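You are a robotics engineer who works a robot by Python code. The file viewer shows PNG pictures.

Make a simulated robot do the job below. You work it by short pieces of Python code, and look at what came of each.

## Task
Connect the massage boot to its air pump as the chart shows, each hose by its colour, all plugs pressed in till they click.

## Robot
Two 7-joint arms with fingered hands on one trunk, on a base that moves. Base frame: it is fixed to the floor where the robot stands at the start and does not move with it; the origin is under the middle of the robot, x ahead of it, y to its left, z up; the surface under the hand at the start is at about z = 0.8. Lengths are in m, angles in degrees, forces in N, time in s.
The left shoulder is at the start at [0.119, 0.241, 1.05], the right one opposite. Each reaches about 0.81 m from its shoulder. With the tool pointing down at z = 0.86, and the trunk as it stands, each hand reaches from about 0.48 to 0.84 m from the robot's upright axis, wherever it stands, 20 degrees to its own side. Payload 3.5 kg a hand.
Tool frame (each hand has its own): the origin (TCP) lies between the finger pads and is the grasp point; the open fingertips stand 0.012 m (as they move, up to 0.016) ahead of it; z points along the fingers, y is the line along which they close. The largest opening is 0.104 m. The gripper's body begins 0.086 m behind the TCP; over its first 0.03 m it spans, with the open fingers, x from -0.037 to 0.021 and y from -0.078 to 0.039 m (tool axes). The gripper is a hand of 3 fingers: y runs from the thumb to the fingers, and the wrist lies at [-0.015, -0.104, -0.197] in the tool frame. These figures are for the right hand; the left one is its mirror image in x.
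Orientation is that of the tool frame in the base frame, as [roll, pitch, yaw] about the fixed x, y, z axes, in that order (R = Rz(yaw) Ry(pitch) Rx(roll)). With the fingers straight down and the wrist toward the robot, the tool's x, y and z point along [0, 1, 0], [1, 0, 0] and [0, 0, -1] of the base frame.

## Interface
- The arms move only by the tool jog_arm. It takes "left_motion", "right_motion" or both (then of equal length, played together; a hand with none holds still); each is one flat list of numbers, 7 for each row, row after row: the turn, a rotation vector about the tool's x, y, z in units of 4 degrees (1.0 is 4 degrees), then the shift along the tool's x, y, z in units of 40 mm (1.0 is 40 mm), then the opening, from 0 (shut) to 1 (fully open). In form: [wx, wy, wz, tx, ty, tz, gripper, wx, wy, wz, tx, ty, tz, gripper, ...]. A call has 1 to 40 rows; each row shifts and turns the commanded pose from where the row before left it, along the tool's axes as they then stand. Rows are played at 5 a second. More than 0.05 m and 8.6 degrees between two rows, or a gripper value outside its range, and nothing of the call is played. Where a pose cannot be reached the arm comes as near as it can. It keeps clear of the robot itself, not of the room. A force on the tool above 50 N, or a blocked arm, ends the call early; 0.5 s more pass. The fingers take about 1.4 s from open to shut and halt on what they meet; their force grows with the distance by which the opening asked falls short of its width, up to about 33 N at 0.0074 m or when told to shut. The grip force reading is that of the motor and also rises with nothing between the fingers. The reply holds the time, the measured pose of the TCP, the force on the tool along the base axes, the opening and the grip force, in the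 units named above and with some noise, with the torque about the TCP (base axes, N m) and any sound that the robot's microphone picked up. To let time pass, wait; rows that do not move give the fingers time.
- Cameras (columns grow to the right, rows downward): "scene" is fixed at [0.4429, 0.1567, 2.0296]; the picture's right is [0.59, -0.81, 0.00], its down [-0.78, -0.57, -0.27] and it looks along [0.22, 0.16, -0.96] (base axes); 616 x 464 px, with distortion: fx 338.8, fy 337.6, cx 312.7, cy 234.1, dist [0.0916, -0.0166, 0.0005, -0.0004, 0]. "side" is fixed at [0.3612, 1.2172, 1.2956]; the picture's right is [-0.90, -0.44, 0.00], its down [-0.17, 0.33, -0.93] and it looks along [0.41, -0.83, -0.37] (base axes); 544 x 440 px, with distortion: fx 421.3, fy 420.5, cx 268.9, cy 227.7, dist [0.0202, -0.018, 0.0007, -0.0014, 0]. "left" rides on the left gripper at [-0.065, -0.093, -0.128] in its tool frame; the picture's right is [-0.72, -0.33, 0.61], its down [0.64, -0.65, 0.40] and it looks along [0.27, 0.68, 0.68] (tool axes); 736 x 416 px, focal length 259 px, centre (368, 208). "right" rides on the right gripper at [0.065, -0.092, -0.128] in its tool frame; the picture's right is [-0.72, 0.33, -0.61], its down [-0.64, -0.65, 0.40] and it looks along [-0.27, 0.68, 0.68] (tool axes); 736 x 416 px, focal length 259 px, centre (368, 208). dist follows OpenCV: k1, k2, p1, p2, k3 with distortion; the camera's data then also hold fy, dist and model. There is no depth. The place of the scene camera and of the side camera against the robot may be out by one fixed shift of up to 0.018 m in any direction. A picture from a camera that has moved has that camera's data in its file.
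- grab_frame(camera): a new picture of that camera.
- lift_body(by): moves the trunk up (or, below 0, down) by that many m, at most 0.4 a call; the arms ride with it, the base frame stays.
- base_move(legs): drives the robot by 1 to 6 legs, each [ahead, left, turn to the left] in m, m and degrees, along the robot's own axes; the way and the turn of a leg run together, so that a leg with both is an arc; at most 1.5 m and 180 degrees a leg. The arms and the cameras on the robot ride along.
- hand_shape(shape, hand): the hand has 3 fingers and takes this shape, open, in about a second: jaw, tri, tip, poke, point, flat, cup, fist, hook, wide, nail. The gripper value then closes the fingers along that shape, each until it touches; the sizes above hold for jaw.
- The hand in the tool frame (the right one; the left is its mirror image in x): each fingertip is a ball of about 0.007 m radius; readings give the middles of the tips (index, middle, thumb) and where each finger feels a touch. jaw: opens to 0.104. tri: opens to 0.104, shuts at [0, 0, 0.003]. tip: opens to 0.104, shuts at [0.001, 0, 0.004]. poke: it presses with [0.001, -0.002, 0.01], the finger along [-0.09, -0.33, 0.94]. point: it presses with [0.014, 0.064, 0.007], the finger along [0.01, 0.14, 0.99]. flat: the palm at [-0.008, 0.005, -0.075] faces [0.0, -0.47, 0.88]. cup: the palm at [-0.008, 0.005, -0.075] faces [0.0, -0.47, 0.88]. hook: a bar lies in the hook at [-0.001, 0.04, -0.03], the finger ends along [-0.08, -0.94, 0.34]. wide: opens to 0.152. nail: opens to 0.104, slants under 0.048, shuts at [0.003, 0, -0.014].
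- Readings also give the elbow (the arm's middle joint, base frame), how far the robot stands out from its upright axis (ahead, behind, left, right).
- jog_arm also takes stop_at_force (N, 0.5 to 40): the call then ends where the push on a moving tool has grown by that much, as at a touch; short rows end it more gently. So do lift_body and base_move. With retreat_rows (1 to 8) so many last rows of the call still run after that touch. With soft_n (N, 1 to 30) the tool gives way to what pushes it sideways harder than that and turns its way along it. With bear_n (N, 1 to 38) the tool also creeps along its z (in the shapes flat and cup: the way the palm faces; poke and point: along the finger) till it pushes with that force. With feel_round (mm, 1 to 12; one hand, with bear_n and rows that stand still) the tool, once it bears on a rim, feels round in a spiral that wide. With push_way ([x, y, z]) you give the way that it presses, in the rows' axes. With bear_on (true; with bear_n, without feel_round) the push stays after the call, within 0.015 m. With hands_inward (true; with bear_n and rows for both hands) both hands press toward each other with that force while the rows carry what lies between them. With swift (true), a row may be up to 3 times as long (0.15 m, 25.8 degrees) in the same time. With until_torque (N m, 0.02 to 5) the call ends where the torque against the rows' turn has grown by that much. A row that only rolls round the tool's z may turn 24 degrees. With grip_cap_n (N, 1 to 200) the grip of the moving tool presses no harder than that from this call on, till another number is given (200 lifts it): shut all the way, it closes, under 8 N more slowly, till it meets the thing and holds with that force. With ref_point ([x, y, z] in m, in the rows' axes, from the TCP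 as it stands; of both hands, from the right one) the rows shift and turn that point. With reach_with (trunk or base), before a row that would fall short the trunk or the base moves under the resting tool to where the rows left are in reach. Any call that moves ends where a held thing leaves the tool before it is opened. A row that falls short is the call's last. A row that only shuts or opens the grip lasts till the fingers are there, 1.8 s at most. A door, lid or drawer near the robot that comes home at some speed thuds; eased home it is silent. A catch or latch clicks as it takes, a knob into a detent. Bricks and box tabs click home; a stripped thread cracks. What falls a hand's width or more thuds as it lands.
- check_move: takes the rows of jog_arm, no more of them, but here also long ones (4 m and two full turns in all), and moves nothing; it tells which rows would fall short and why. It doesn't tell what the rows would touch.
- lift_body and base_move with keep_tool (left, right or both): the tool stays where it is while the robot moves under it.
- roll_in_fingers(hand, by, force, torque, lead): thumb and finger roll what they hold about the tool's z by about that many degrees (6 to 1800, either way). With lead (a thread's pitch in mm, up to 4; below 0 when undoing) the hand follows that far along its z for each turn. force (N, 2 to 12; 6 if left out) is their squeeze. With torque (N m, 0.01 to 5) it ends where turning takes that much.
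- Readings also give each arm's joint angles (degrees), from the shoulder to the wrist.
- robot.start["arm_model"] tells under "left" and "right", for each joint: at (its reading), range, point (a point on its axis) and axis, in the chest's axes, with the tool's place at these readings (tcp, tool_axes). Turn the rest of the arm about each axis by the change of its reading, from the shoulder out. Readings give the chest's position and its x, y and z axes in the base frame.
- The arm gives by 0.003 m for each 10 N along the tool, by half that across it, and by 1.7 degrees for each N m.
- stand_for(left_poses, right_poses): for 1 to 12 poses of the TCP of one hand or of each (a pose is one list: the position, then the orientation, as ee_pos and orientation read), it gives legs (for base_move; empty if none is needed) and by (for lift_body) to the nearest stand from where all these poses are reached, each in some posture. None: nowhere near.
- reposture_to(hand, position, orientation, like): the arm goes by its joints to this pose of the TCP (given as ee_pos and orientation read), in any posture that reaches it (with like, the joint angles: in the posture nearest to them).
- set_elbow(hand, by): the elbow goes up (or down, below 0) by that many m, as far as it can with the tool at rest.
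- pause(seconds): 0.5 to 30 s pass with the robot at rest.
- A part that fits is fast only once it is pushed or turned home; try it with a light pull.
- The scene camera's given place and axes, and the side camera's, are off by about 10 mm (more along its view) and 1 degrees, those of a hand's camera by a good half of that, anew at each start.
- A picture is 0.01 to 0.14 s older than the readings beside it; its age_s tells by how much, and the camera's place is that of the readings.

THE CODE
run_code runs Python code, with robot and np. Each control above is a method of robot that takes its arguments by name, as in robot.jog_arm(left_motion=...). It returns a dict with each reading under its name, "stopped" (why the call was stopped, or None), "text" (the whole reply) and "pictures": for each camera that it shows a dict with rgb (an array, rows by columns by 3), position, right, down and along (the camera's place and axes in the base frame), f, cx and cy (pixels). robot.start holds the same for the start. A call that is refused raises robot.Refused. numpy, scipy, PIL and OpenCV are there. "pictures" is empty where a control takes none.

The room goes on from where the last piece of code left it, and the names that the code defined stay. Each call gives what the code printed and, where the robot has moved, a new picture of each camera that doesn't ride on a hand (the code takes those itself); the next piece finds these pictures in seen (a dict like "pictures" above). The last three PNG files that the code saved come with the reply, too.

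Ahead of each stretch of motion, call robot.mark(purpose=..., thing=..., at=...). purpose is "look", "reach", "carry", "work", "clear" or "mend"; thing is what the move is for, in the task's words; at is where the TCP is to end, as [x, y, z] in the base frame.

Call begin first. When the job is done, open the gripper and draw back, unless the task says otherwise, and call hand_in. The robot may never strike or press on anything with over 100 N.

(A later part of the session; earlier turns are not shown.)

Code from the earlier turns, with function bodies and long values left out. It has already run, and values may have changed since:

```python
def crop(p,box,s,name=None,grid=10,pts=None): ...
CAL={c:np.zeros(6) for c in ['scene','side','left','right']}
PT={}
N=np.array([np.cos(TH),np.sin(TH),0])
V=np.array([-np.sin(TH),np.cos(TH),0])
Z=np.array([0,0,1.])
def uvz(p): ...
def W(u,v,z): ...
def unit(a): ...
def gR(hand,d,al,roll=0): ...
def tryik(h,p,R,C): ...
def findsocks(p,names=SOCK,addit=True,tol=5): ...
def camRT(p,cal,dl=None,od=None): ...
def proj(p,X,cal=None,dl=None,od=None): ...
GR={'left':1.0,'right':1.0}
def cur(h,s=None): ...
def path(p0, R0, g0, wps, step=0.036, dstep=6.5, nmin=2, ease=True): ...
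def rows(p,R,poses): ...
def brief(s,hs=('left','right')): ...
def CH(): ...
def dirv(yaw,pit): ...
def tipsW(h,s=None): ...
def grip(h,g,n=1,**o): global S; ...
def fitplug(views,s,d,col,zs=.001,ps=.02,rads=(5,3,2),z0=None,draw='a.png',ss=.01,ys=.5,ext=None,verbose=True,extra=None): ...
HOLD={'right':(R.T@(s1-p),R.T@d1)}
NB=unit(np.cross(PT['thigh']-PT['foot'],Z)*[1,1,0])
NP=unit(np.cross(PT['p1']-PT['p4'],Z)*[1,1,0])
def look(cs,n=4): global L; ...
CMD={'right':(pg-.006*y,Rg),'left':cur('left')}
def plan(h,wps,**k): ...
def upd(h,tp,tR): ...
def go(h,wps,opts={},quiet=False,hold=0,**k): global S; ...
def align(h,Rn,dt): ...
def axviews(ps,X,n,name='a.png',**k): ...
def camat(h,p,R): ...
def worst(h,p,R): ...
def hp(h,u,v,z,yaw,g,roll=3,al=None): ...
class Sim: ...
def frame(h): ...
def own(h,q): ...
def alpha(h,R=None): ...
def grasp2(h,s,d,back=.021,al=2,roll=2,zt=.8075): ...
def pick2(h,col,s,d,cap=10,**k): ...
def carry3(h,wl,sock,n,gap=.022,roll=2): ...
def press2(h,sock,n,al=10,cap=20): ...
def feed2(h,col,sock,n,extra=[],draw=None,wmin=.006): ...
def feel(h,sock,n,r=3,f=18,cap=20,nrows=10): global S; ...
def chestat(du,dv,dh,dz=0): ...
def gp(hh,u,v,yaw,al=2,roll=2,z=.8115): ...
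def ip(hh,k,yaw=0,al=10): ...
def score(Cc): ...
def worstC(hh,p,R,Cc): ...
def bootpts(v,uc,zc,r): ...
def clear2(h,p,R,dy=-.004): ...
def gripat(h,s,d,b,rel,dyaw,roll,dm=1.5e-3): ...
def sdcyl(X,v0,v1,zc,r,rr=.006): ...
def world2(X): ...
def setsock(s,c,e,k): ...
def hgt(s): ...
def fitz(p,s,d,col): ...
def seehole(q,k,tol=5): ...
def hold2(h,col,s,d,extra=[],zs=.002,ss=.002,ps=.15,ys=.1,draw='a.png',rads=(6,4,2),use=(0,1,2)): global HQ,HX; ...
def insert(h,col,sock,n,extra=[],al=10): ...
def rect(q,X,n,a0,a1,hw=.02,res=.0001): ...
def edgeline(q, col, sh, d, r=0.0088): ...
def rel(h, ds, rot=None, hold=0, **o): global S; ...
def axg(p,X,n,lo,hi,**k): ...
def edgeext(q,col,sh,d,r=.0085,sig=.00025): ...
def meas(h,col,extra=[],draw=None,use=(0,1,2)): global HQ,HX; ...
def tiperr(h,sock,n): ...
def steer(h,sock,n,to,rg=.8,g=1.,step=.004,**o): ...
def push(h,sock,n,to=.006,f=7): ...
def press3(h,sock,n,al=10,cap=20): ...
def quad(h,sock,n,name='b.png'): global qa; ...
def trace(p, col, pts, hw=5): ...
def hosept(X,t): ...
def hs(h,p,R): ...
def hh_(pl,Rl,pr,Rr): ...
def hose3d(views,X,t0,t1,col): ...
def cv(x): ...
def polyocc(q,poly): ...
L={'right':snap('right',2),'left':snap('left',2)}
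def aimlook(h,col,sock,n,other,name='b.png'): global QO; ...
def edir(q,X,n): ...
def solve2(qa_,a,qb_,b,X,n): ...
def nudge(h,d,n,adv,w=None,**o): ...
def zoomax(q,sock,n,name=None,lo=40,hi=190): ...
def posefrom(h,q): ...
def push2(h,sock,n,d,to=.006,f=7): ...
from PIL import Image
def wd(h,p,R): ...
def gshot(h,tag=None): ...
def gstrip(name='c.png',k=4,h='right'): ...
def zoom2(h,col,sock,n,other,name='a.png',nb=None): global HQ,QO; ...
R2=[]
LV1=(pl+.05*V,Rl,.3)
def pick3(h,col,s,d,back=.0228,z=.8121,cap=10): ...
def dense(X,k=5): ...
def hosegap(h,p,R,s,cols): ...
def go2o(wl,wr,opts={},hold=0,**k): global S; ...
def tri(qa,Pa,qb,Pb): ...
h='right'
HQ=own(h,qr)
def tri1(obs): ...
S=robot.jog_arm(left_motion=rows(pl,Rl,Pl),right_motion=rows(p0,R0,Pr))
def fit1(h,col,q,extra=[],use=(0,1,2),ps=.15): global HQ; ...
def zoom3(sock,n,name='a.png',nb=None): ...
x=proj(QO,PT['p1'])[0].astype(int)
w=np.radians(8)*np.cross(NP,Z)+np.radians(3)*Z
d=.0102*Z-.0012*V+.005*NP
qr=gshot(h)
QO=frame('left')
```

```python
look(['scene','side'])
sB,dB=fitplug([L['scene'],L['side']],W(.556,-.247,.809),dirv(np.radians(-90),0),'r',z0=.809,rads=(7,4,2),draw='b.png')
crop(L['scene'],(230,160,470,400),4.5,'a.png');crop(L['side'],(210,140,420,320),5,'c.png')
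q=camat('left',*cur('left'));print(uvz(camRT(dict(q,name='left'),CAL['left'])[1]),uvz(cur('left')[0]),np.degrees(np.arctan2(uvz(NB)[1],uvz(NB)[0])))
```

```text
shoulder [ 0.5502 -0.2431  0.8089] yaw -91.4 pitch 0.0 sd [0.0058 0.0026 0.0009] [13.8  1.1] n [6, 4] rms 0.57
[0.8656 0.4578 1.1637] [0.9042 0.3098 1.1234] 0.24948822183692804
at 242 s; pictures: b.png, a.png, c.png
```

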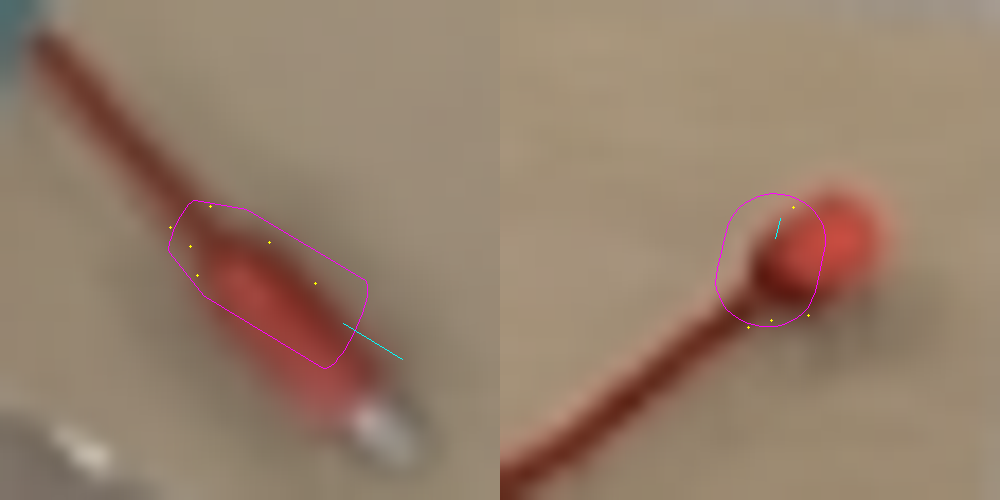

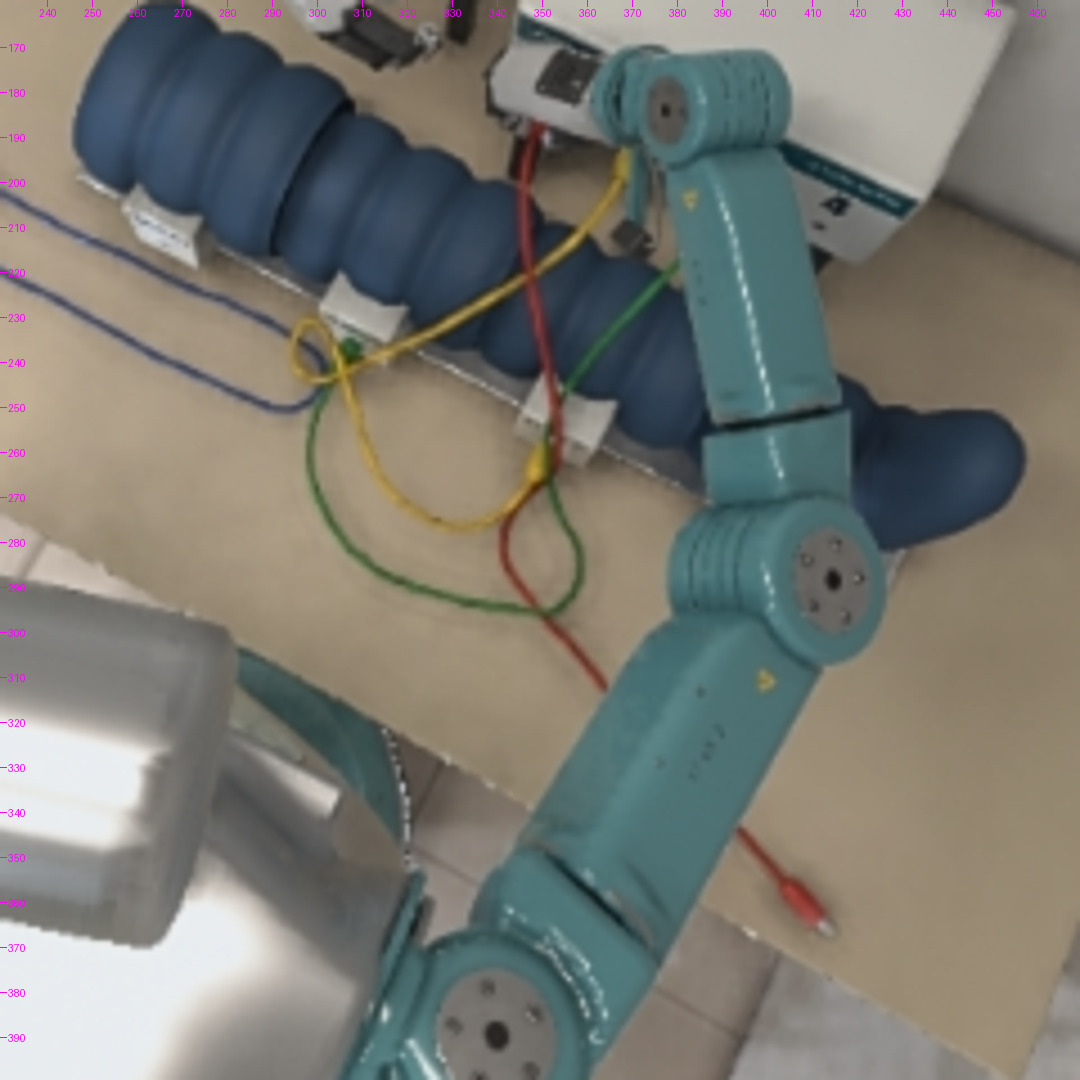

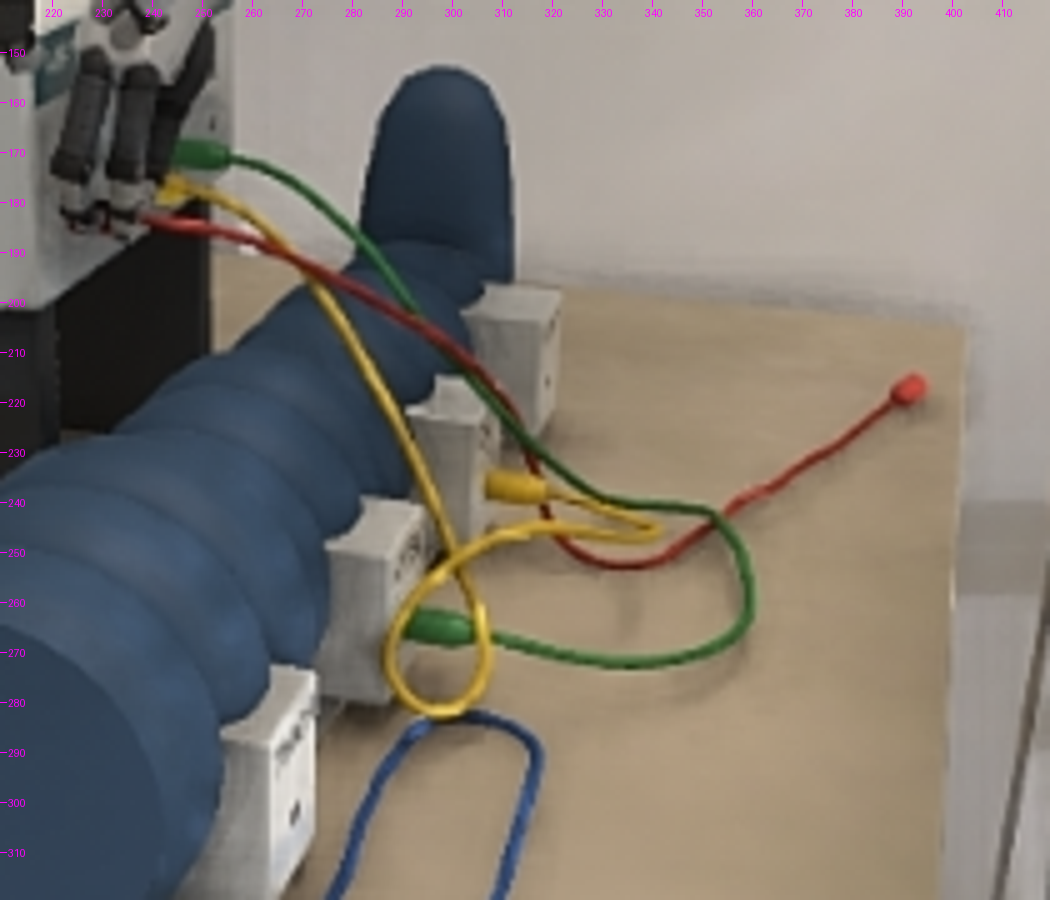

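```python
sB,dB=fitplug([L['scene'],L['side']],W(.538,-.25,.809),dirv(np.radians(-108),0),'r',z0=.809,rads=(5,3,2),draw='b.png')
h='right';p,R=cur(h);CMD[h]=(p+.007*N-.002*V+.001*Z,R)
pg,Rg=grasp2(h,sB,dB,back=.0225,roll=.8)
wr=[(W(.897,.202,1.055),R,.28),hp(h,.79,.05,1.04,-20,.28,0,5),hp(h,.64,-.15,.92,-70,.28,0,2),(pg+.028*Z,Rg,.28)]
print([np.round(worst(h,a,b),3) for a,b,g in wr+[(pg,Rg,0)]],[round(wd(h,a,b),3) for a,b,g in path(*CMD[h],0,wr)])
def camview(h,p,R,X):
    q=dict(camat(h,p,R),name=h);t=camRT(q,CAL[h])[1];return np.round(uvz(t),3),np.round(proj(q,X)[0]),round(np.linalg.norm(t-X),3),np.round(uvz(edir(q,X,N)),2)
RF=gR(h,N,6,0);pF=PT['foot']-.03*N+.004*Z
for c_ in[(.73,.06,1.02,-39,38,10),(.72,.07,1.02,-50,30,10),(.72,.06,1.0,-30,30,20),(.70,.07,1.0,-60,20,10)]:
    a,b,_=hp('left',*c_[:4],.3,c_[5],c_[4]);t=tryik('left',a,b,CH());print(c_,camview('left',a,b,PT['foot']),'ik %.0f'%t[0],np.round(t[1]),hh_(a,b,pF,RF)[0],round(hosegap('left',a,b,R2[0],'ygr'),3),round(wd('left',a,b),3))
print(camview('left',*LV1[:2],PT['p1']))
```

```text
shoulder [ 0.5398 -0.2489  0.8088] yaw -107.6 pitch -0.1 sd [0.0013 0.0012 0.0008] [4.3 1.1] n [19, 15] rms 0.27
[array([47.172, -0.099]), array([31.737, -0.252]), array([10.377, -0.306]), array([14.352, -0.307]), array([19.235, -0.309])] [0.528, 0.512, 0.479, 0.45, 0.426, 0.406, 0.387, 0.368, 0.344, 0.323, 0.307, 0.295, 0.288, 0.283, 0.282, 0.282, 0.282, 0.283, 0.287, 0.291, 0.295, 0.298, 0.3]
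(0.73, 0.06, 1.02, -39, 38, 10) (array([0.691, 0.208, 1.061]), array([471., 258.]), np.float64(0.378), array([ 0.  ,  0.59, -0.81])) ik 28 [ 62.   5. -67.  92.  79. -52. -71.] 0.131 0.077 0.444
(0.72, 0.07, 1.02, -50, 30, 10) (array([0.718, 0.218, 1.077]), array([448., 301.]), np.float64(0.391), array([-0. ,  0.6, -0.8])) ik 25 [ 68.   2. -68.  81.  97. -64. -85.] 0.139 0.079 0.48
(0.72, 0.06, 1.0, -30, 30, 20) (array([0.672, 0.205, 1.04 ]), array([459., 278.]), np.float64(0.368), array([ 0.  ,  0.55, -0.83])) ik 29 [ 55.   6. -65.  92.  78. -50. -63.] 0.12 0.065 0.445
(0.7, 0.07, 1.0, -60, 20, 10) (array([0.733, 0.205, 1.075]), array([412., 357.]), np.float64(0.379), array([ 0.  ,  0.62, -0.79])) ik -445 [  82.  -11.  -97.   20. -164. -108. -113.] 0.129 0.074 0.521
(array([0.867, 0.459, 1.163]), array([444., 284.]), np.float64(0.31), array([ 0.  ,  0.51, -0.86]))
at 242 s; pictures: b.png
```

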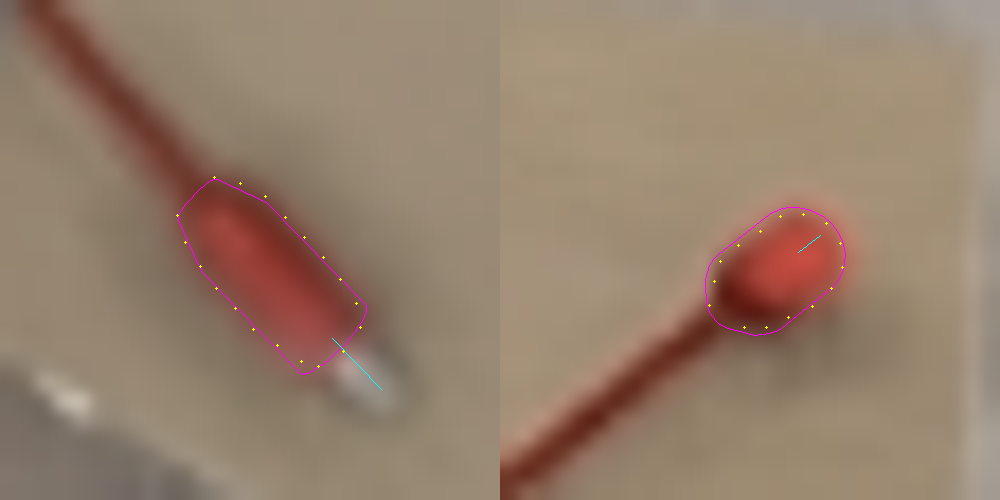

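```python
def both(wl,wr,dl=0,dr=0,**k):
    Pl=[(*CMD['left'],GR['left'])]*dl+path(*CMD['left'],GR['left'],wl,**k);Pr=[(*CMD['right'],GR['right'])]*dr+path(*CMD['right'],GR['right'],wr,**k);n=max(len(Pl),len(Pr))
    return Pl+[Pl[-1]]*(n-len(Pl)),Pr+[Pr[-1]]*(n-len(Pr))
def play(Pl,Pr,check=False,**o):
    global S
    r=dict(left_motion=rows(*CMD['left'],Pl),right_motion=rows(*CMD['right'],Pr))
    if check: print(len(Pl),robot.check_move(**r)['text'].split('\n')[0]);return
    S=robot.jog_arm(**r,**o)
    for h,P in(('left',Pl),('right',Pr)): GR[h]=P[-1][2];upd(h,*P[-1][:2])
    brief(S)
LF=hp('left',.715,.02,.985,-35,.3,15,34);print(camview('left',*LF[:2],PT['foot']),hh_(*LF[:2],pF,RF)[0],hosegap('left',*LF[:2],R2[0],'ygr'))
wlft=[hp('left',.79,.16,1.06,-37,.3,12,36),LF]
Pl,Pr=both(wlft,wr,dl=8,step=.04,dstep=7.5);play(Pl,Pr,True)
print(np.round(np.array([[hh_(a[0],a[1],b[0],b[1])[0],hosegap('left',a[0],a[1],R2[0],'ygr'),hosegap('right',b[0],b[1],R2[0],'ygr'),clear2('right',b[0],b[1])[0]] for a,b in zip(Pl,Pr)]).T,3))
```

```text
(array([0.672, 0.167, 1.026]), array([464., 287.]), np.float64(0.33), array([-0.  ,  0.58, -0.82])) 0.079 0.07303761181170651
21 every row is in reach
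[[0.051 0.042 0.05  0.082 0.116 0.151 0.188 0.226 0.253 0.267 0.268 0.268 0.267 0.265 0.26  0.251 0.242 0.227 0.216 0.212 0.214]
 [0.134 0.134 0.134 0.134 0.134 0.134 0.134 0.134 0.127 0.114 0.102 0.085 0.075 0.069 0.065 0.064 0.064 0.066 0.07  0.073 0.073]
 [0.015 0.031 0.036 0.04  0.047 0.059 0.054 0.068 0.085 0.108 0.133 0.117 0.096 0.082 0.079 0.085 0.095 0.108 0.123 0.133 0.138]
 [0.006 0.024 0.053 0.073 0.089 0.105 0.122 0.139 0.157 0.174 0.191 0.208 0.226 0.246 0.269 0.293 0.319 0.344 0.368 0.383 0.39 ]]
at 242 s; pictures: scene, side
```

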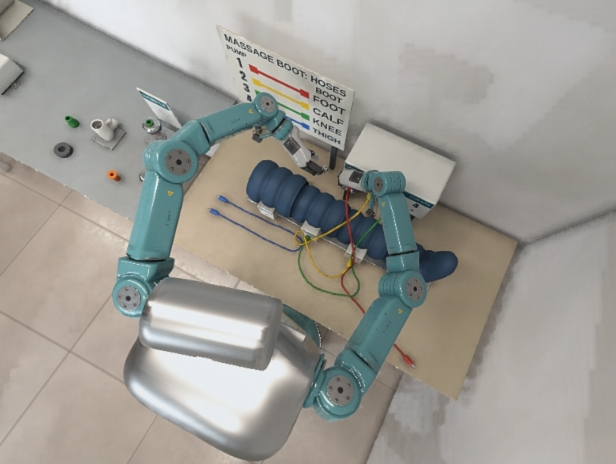

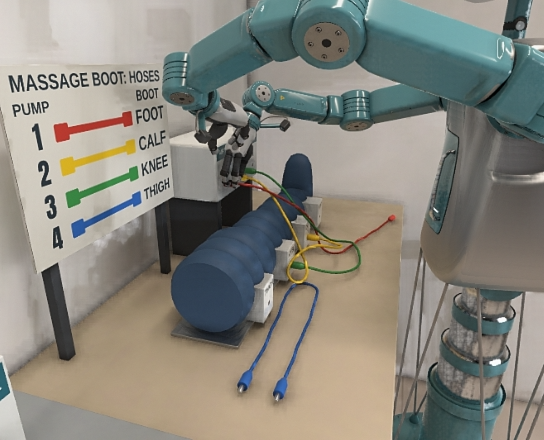

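```python
robot.mark(purpose='clear',thing='red hose plug in pump socket 1',at=[float(x) for x in wr[0][0]])
GR[h]=.28;rel(h,[-.004*N+.0005*V,-.005*N+.0005*V]);CMD[h]=cur(h)
robot.mark(purpose='reach',thing='free plug of the red hose',at=[float(x) for x in pg])
Pl,Pr=both(wlft,wr,dl=8,step=.04,dstep=7.5);play(Pl,Pr)
look(['right','left'],3)
sB,dB=fitplug([own('right',L['right'])],sB,dB,'r',z0=.809,zs=.0003,draw='b.png')
Image.fromarray(L['right']['rgb']).resize((1472,832),Image.LANCZOS).save('a.png');Image.fromarray(L['left']['rgb']).resize((1472,832),Image.LANCZOS).save('c.png')
print(findsocks(L['left'],['foot'],addit=False,tol=6),findsocks(L['right'],['foot'],addit=False,tol=6))
```

```text
t 243.2 stopped None
right uvz [0.9238 0.2027 1.0163] rpy [179.6, 11.0, -175.7] F(uvz) [-0.5  0.2 -0.1] w 0.0165 gf 0.1 
   tips [[0.007, 0.0136, 0.0038], [-0.0097, 0.0186, 0.0036], [0.0016, -0.0163, 0.0035]] q [76.1, 17.3, -60.6, 63.9, -96.9, 68.4, 129.4] elbow [ 0.6721 -0.0609  1.1683]
  > right joints allow a turn about the tool's z of: [30.0, -30.0]
   moved [-0.0035 -0.0002  0.0016]
t 249.1 stopped None
left uvz [0.7142 0.0188 0.9844] rpy [162.4, -32.6, -16.8] F(uvz) [ 0.3 -0.5  0.2] w 0.0314 gf 0.0 
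   tips [[-0.0061, 0.0225, 0.0045], [0.0112, 0.0229, 0.0045], [-0.0002, -0.0232, 0.0028]] q [99.6, -5.1, -120.4, 85.1, 12.8, 8.2, 42.3] elbow [0.6679 0.4327 1.2608]
right uvz [ 0.5479 -0.2286  0.8388] rpy [179.5, 1.8, 81.1] F(uvz) [ 0.5 -0.5  0.8] w 0.0278 gf 0.0 
   tips [[0.0062, 0.0219, 0.0043], [-0.0106, 0.022, 0.0043], [-0.0006, -0.0215, 0.0034]] q [-32.3, 2.0, 48.4, 129.5, -142.4, 65.4, 163.1] elbow [ 0.2194 -0.0432  0.9998]
  > left joints allow a turn about the tool's z of: [80.0, -110.0]
  > right joints allow a turn about the tool's z of: [10.0, -300.0]
shoulder [ 0.5382 -0.2496  0.809 ] yaw -110.4 pitch 0.1 sd [0.0007 0.0004 0.0003] [1.8 1.1] n [37] rms 0.43
left foot [463.6 287.4] off [-0.6  0.2] area 15 dep 0.30
{'foot': array([463.5959, 287.4237])} {}
at 249 s; pictures: scene, side, b.png, a.png, c.png
```

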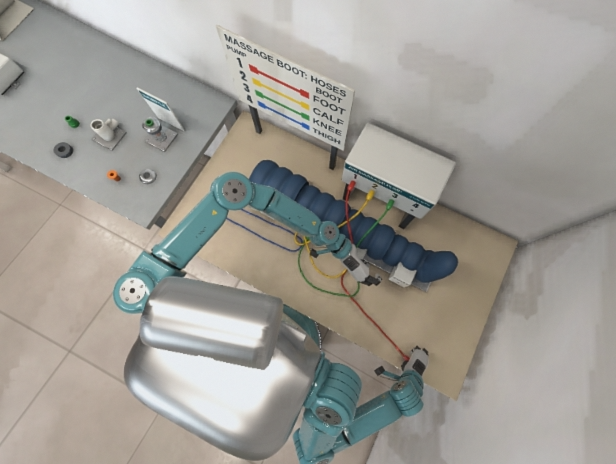

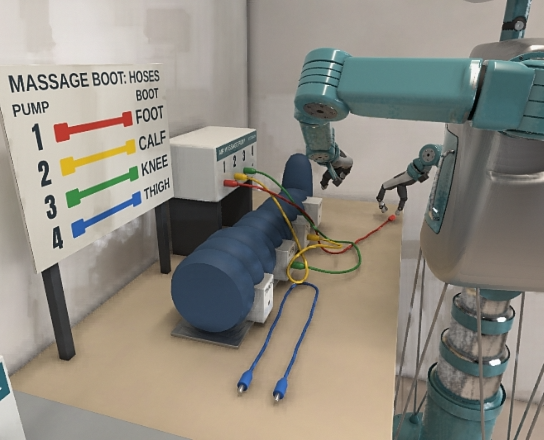

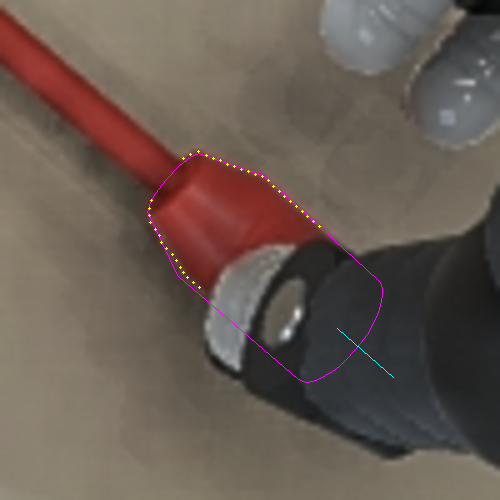

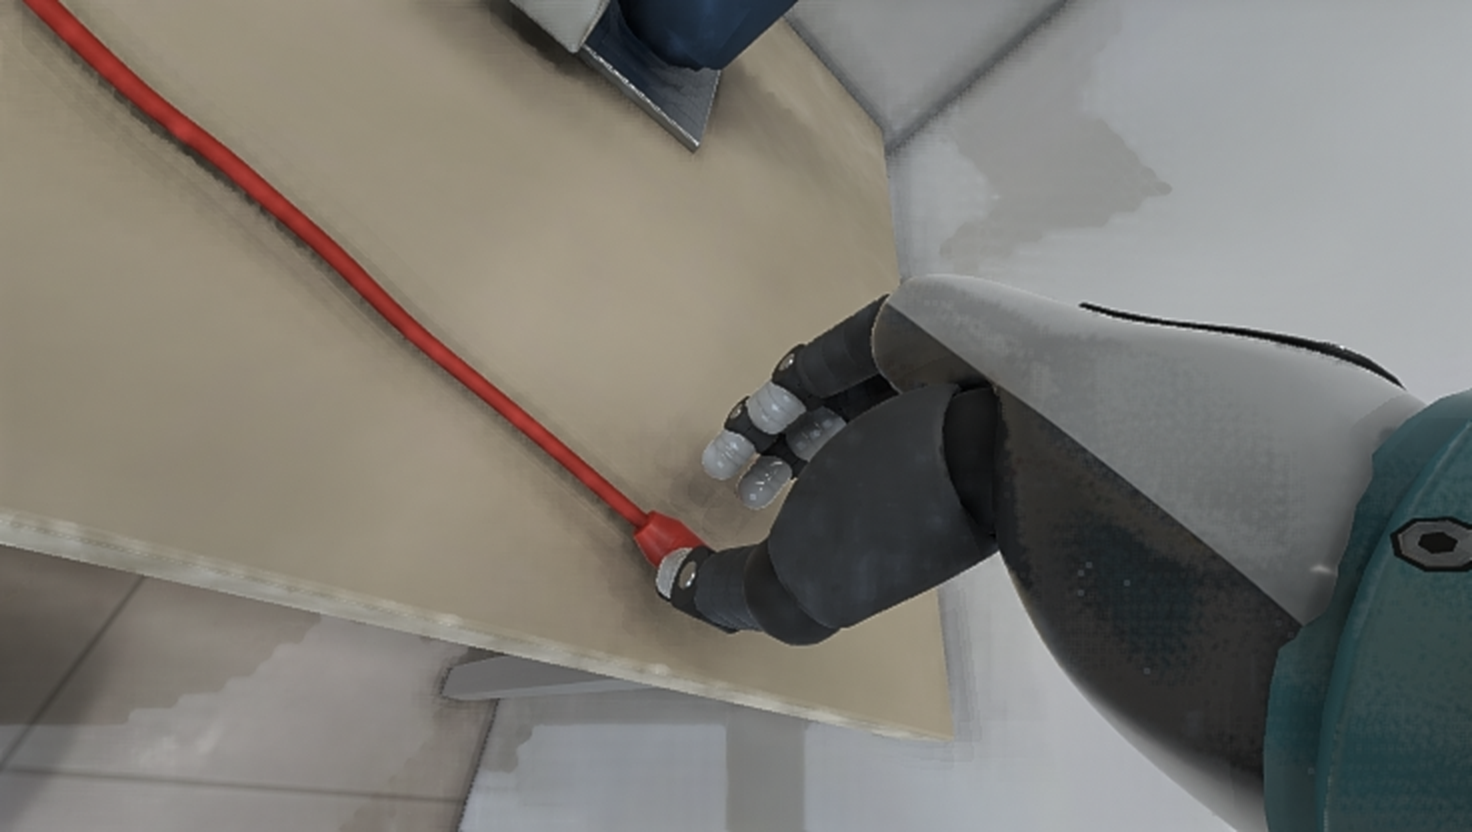

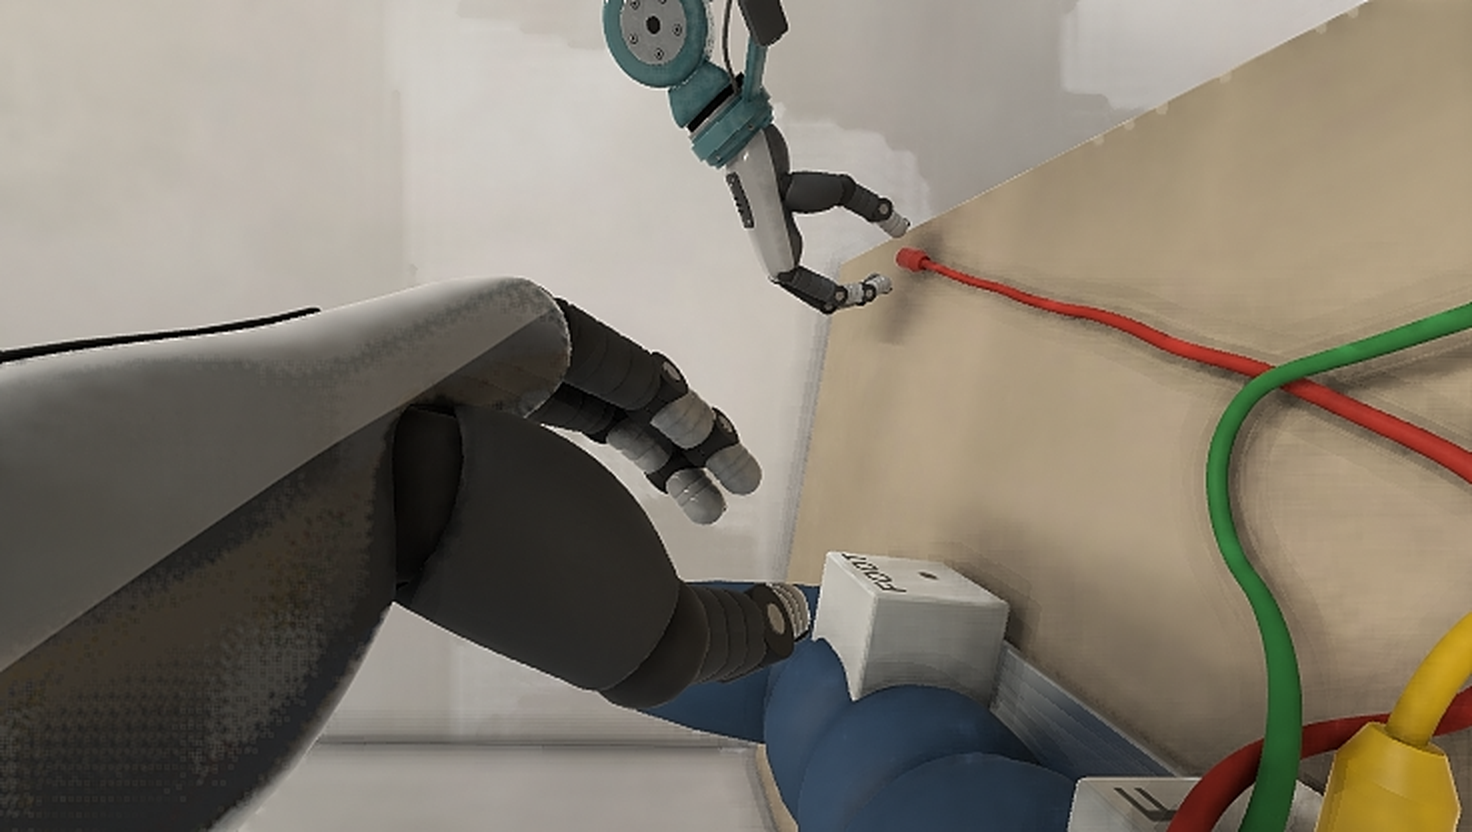

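```python
pg,Rg=grasp2(h,sB,dB,back=.0225,roll=.8);pg[2]=.8125
Hs=HOLD[h];HOLD[h]=(np.array([-.0225,-.002,.0044]),unit(np.array([-.997,-.06,.04])))
wB=carry3(h,[(.543,-.25,.825,-105),(.615,-.225,.85,-62),(.69,-.13,.85,-15)],'foot',NB,gap=.022,roll=0)
r=plan(h,[(pg,Rg,.28)]);print(robot.check_move(right_motion=r)['text'])
r+=rows(pg,Rg,path(pg,Rg,0,wB,step=.04,dstep=8));print(len(r)//7,robot.check_move(right_motion=r)['text'])
```

```text
every row is in reach
right fingertips at the last pose, as now bent (base frame): [[0.597, -0.146, 0.81], [0.594, -0.163, 0.81], [0.553, -0.143, 0.81]]
20 every row is in reach
right fingertips at the last pose, as now bent (base frame): [[0.711, 0.032, 0.842], [0.728, 0.036, 0.843], [0.726, -0.009, 0.844]]
at 249 s; pictures: scene, side
```

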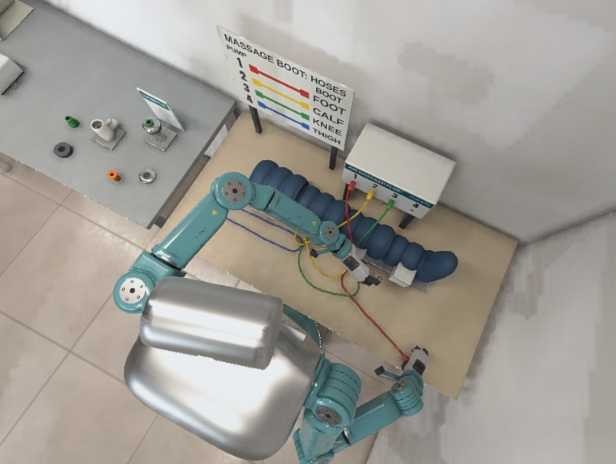

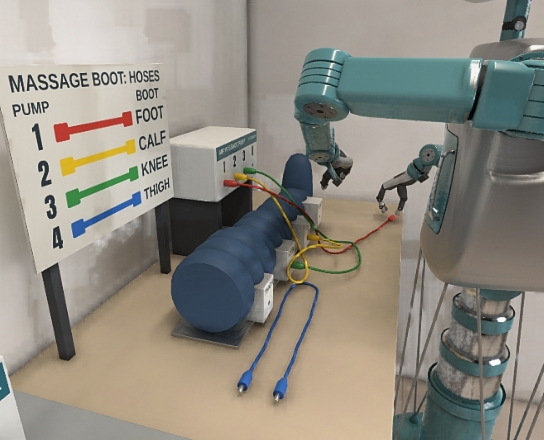

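```python
def pick4(h,s,d,back=.0222,z=.8134,cap=10,roll=.8):
    pg,Rg=grasp2(h,s,d,back=back,roll=roll);pg[2]=z
    go(h,[(pg+.010*Z,Rg,GR[h]),(pg,Rg,GR[h])],step=.012)
    grip(h,0.,grip_cap_n=cap);print('tips z',[round(float(t[2]),4) for t in tipsW(h)])
    F=S[h+'_mean force'][2] if h+'_mean force' in S else S[h+'_contact_force'][2]
    rel(h,[-float(np.clip((4.5-F)*.00038,0,.002))*Z],hold=2);print('tips z',[round(float(t[2]),4) for t in tipsW(h)])
    CMD[h]=(cur(h)[0]-.0012*Z,cur(h)[1])
GS=[]
pick4(h,sB,dB)
sg,dg=hold2(h,'r',sB,dB,extra=[],use=(1,),zs=.001,ps=.05);gshot(h);gstrip()
```

```text
t 250.6 stopped None
right uvz [ 0.5478 -0.2285  0.8148] rpy [179.2, 2.0, 77.8] F(uvz) [-0.6 -0.9  0.5] w 0.0278 gf 0.0 
   tips [[0.0062, 0.0219, 0.0043], [-0.0106, 0.022, 0.0043], [-0.0006, -0.0215, 0.0034]] q [-30.5, -1.5, 47.1, 126.0, -146.5, 61.3, 162.3] elbow [ 0.2243 -0.0261  0.9968]
  > right joints allow a turn about the tool's z of: [10.0, -290.0]
   err [0.0019 0.0003 0.0014] [-0.    0.   -0.16]
t 251.7 stopped None
right uvz [ 0.5478 -0.2284  0.815 ] rpy [179.2, 2.0, 77.8] F(uvz) [ 0.3  1.  -0.4] w 0.012 gf 4.5 
   tips [[0.0058, 0.0123, 0.0045], [-0.012, 0.0156, 0.0039], [-0.0004, -0.0163, 0.0032]] q [-30.5, -1.5, 47.1, 126.0, -146.5, 61.3, 162.4] elbow [ 0.2243 -0.0261  0.9968]
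  > left_mean force: [0.17, 0.0, 0.03]
  > right_mean force: [-0.16, -0.08, 0.01]
  > right_touch: [[0.0039, 0.0065, 0.0041], -, [0.0003, -0.0096, 0.0036]]
  > right joints allow a turn about the tool's z of: [10.0, -290.0]
tips z [0.8105, 0.8117, 0.8116]
t 252.5 stopped None
right uvz [ 0.5478 -0.2285  0.8144] rpy [179.2, 2.0, 77.8] F(uvz) [-0.7 -0.4  1.8] w 0.012 gf 7.8 
   tips [[0.0053, 0.0113, 0.0041], [-0.0113, 0.0138, 0.0034], [0.0003, -0.0142, 0.0029]] q [-30.5, -1.5, 47.1, 125.9, -146.5, 61.2, 162.3] elbow [ 0.2246 -0.0257  0.9982]
  > left_mean force: [0.29, -0.1, 0.34]
  > right_mean force: [-0.23, 0.47, 1.53]
  > right_touch: [[0.0034, 0.0071, 0.0045], [-0.0113, 0.0091, 0.0043], [-0.0008, -0.0093, 0.0043]]
  > right joints allow a turn about the tool's z of: [10.0, -290.0]
   moved [-0.     -0.0001 -0.0006]
tips z [0.8103, 0.8116, 0.8113]
shoulder [ 0.5394 -0.2505  0.8088] yaw -112.9 pitch 0.5 sd [0.0008 0.0006 0.0008] [2.5 2.5] n [26] rms 0.41
hold (array([-0.0234, -0.0002,  0.0064]), array([-0.9988, -0.0421,  0.0254])) rel alpha 1.5 (behind shoulder, depth, touch depth) mm [(29.0, -1.6, -0.4), (13.0, -2.7, -0.9), (23.0, -2.9, -1.4)] w 0.012
at 253 s; pictures: scene, side, a.png, c.png
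```

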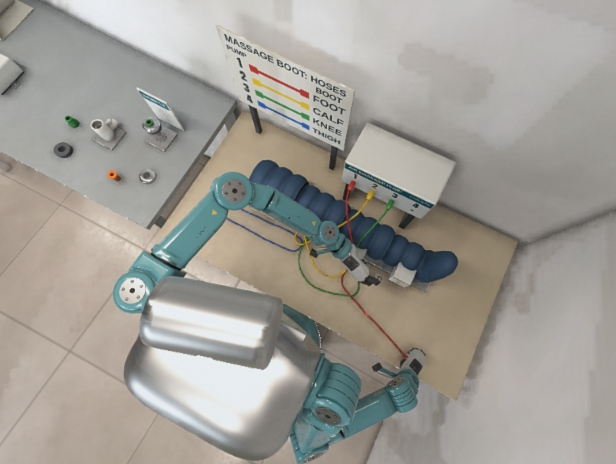

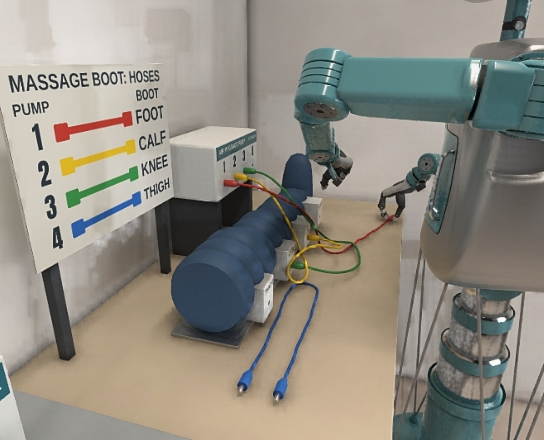

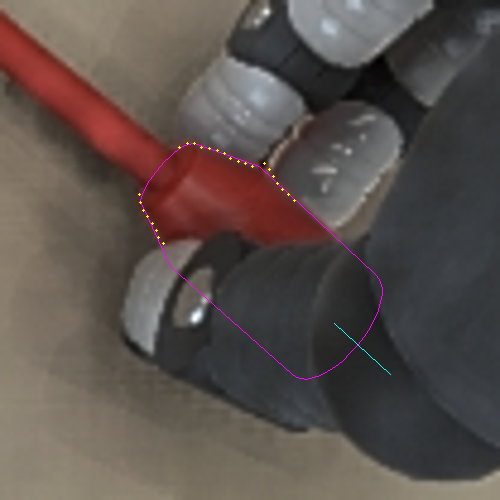

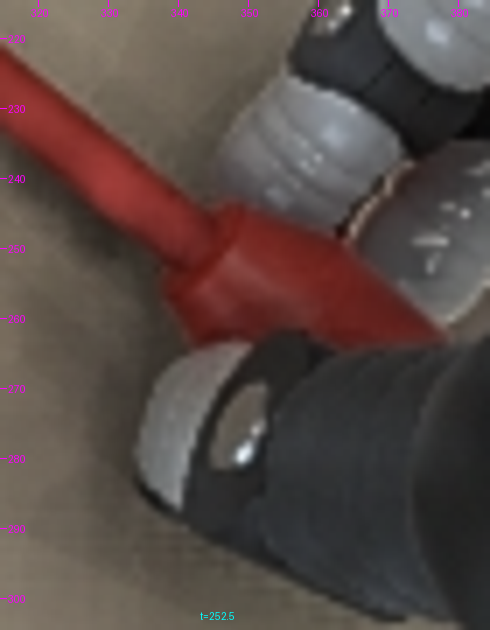

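```python
rel(h,[-.003*Z],hold=2,grip_cap_n=2.5);print('tips z',[round(float(t[2]),4) for t in tipsW(h)])
grip(h,0.,n=3,grip_cap_n=9);print('tips z',[round(float(t[2]),4) for t in tipsW(h)])
sg,dg=hold2(h,'r',sg,dg,extra=[],use=(1,),zs=.001,ps=.05);gshot(h);gstrip()
```

```text
t 253.6 stopped None
right uvz [ 0.5466 -0.2287  0.8118] rpy [179.1, 2.0, 77.8] F(uvz) [-0.4 -0.6  5.8] w 0.0125 gf 3.1 
   tips [[0.0053, 0.0113, 0.0041], [-0.0111, 0.0151, 0.004], [-0.0005, -0.0154, 0.0035]] q [-31.0, -1.0, 46.4, 125.5, -146.6, 60.3, 162.8] elbow [ 0.2223 -0.0293  0.9975]
  > left_mean force: [0.09, 0.05, 0.35]
  > right_mean force: [0.14, 0.15, 6.3]
  > right_touch: [[0.0049, 0.0078, 0.005], [-0.0113, 0.009, 0.004], [0.0007, -0.0112, 0.0032]]
  > right joints allow a turn about the tool's z of: [10.0, -290.0]
   moved [-0.0012 -0.0002 -0.0026]
tips z [0.8077, 0.8084, 0.8081]
t 254.3 stopped None
right uvz [ 0.5466 -0.2285  0.8117] rpy [179.1, 2.0, 77.8] F(uvz) [0.6 0.1 5.5] w 0.0123 gf 9.4 
   tips [[0.0053, 0.0113, 0.0041], [-0.011, 0.0138, 0.003], [0.0008, -0.0139, 0.0023]] q [-31.0, -1.0, 46.4, 125.5, -146.6, 60.3, 162.8] elbow [ 0.2223 -0.0293  0.9975]
  > left_mean force: [0.18, 0.2, 0.34]
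  > right_mean force: [0.04, 0.3, 6.06]
  > right_touch: [[0.0039, 0.0071, 0.0034], [-0.011, 0.0091, 0.0031], [0.0012, -0.0092, 0.0051]]
  > right joints allow a turn about the tool's z of: [10.0, -290.0]
tips z [0.8076, 0.8093, 0.8092]
shoulder [ 0.5381 -0.2506  0.808 ] yaw -112.8 pitch 1.7 sd [0.0008 0.0005 0.0008] [2.5 2.4] n [25] rms 0.31
hold (array([-0.0236, -0.0003,  0.0045]), array([-0.9992, -0.0389,  0.0038])) rel alpha 0.2 (behind shoulder, depth, touch depth) mm [(29.0, -0.3, 0.7), (13.0, -1.5, -0.1), (24.0, -2.1, -2.8)] w 0.0123
at 254 s; pictures: scene, side, a.png, c.png
```

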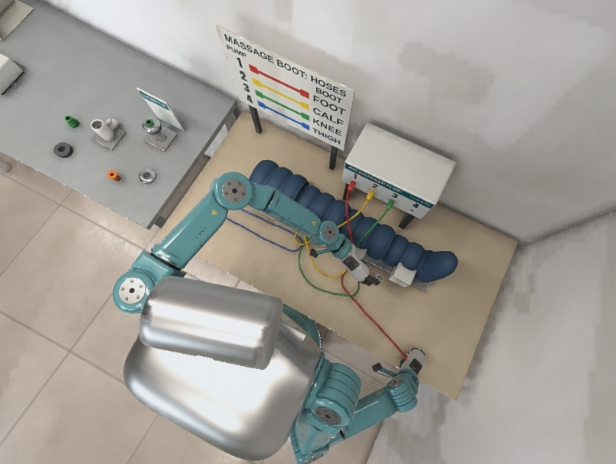

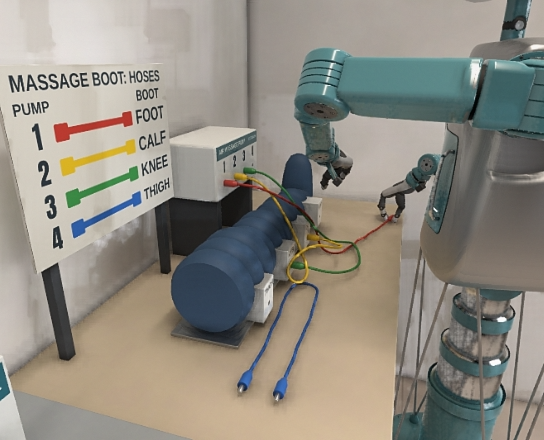

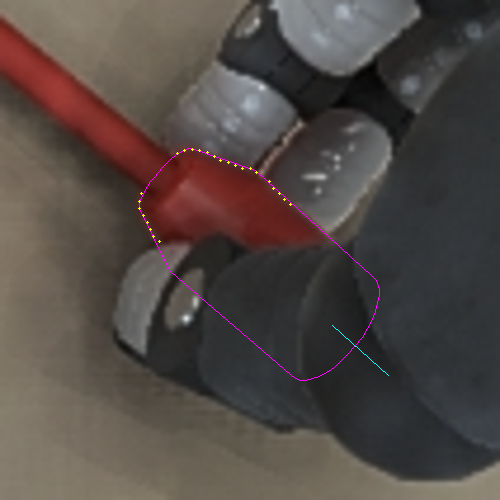

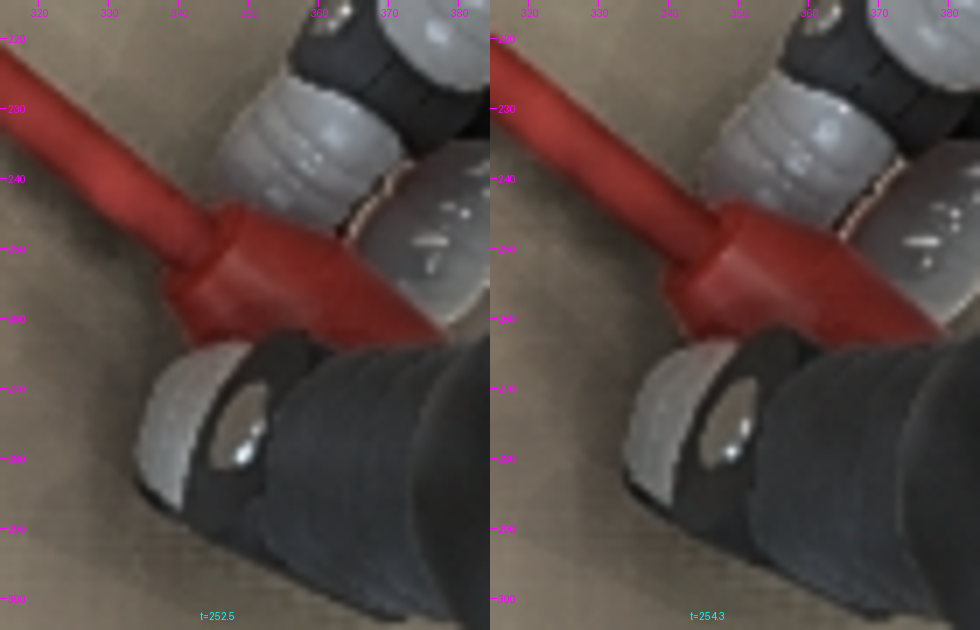

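```python
HOLD[h]=(np.array([-.0232,-.001,.0044]),unit(np.array([-.997,-.04,.03])))
CMD[h]=(cur(h)[0]-.002*Z,cur(h)[1])
wB=carry3(h,[(.542,-.251,.825,-107),(.615,-.225,.85,-62),(.69,-.13,.85,-15)],'foot',NB,gap=.022,roll=0)
Ri=align(h,gR(h,NB,4,0),unit(NB+.03*Z));tipt=PT['foot']-.007*NB;wB[-1]=(tipt-Ri@(HOLD[h][0]+.015*HOLD[h][1]),Ri,0)
kw=dict(step=.04,dstep=8.2)
r=plan(h,wB,**kw);t=robot.check_move(right_motion=r)['text'];print(len(r)//7,t.split('\n')[0]);assert t.startswith('every')
robot.mark(purpose='carry',thing='red hose plug to the FOOT socket',at=[float(x) for x in wB[-1][0]])
go(h,wB,opts=dict(grip_cap_n=7),quiet=True,**kw)
qr=gshot(h);QO=frame('left');brief(S,[h])
sg,dg=fit1(h,'r',qr);print(uvz(tiperr(h,'foot',NB)[0]),tiperr(h,'foot',NB)[1]);gstrip();zoom3('foot',NB);axviews([HQ,QO],PT['foot'],NB,'b.png',a0=-.07,a1=.01)
```

```text
16 every row is in reach
t 258.0 stopped None
right uvz [ 0.7147 -0.0942  0.8438] rpy [-180.0, 3.5, -169.1] F(uvz) [-0.5 -0.4 -0.2] w 0.0113 gf 6.1 
   tips [[0.0053, 0.0113, 0.0041], [-0.0108, 0.014, 0.0033], [0.0005, -0.0134, 0.0029]] q [11.1, 43.7, -4.0, 93.0, -99.4, 88.8, 94.5] elbow [ 0.4457 -0.2139  1.0396]
  > right_touch: [[0.0046, 0.0072, 0.0034], [-0.0111, 0.0087, 0.0039], [-0.0007, -0.009, 0.0024]]
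  > right joints allow a turn about the tool's z of: [90.0, -130.0]
   edge: n 21 span -22.5..-11.5 mm, tip off 0.7 mm, mid off 0.3 mm, slope 0.6 deg, rms 0.18
shoulder [ 0.7375 -0.0938  0.8402] yaw 1.1 pitch -0.2 sd [0.0004 0.0008 0.0011] [2.1 2.8] n [25] rms 0.35
   turned 2.2 rel alpha 3.7 [(28.0, 0.9, 0.7), (12.0, -0.9, -0.6), (23.0, -0.6, 0.5)]
[-0.      0.0008  0.0019] 0.021989611054018556
at 258 s; pictures: scene, side, c.png, a.png, b.png
```

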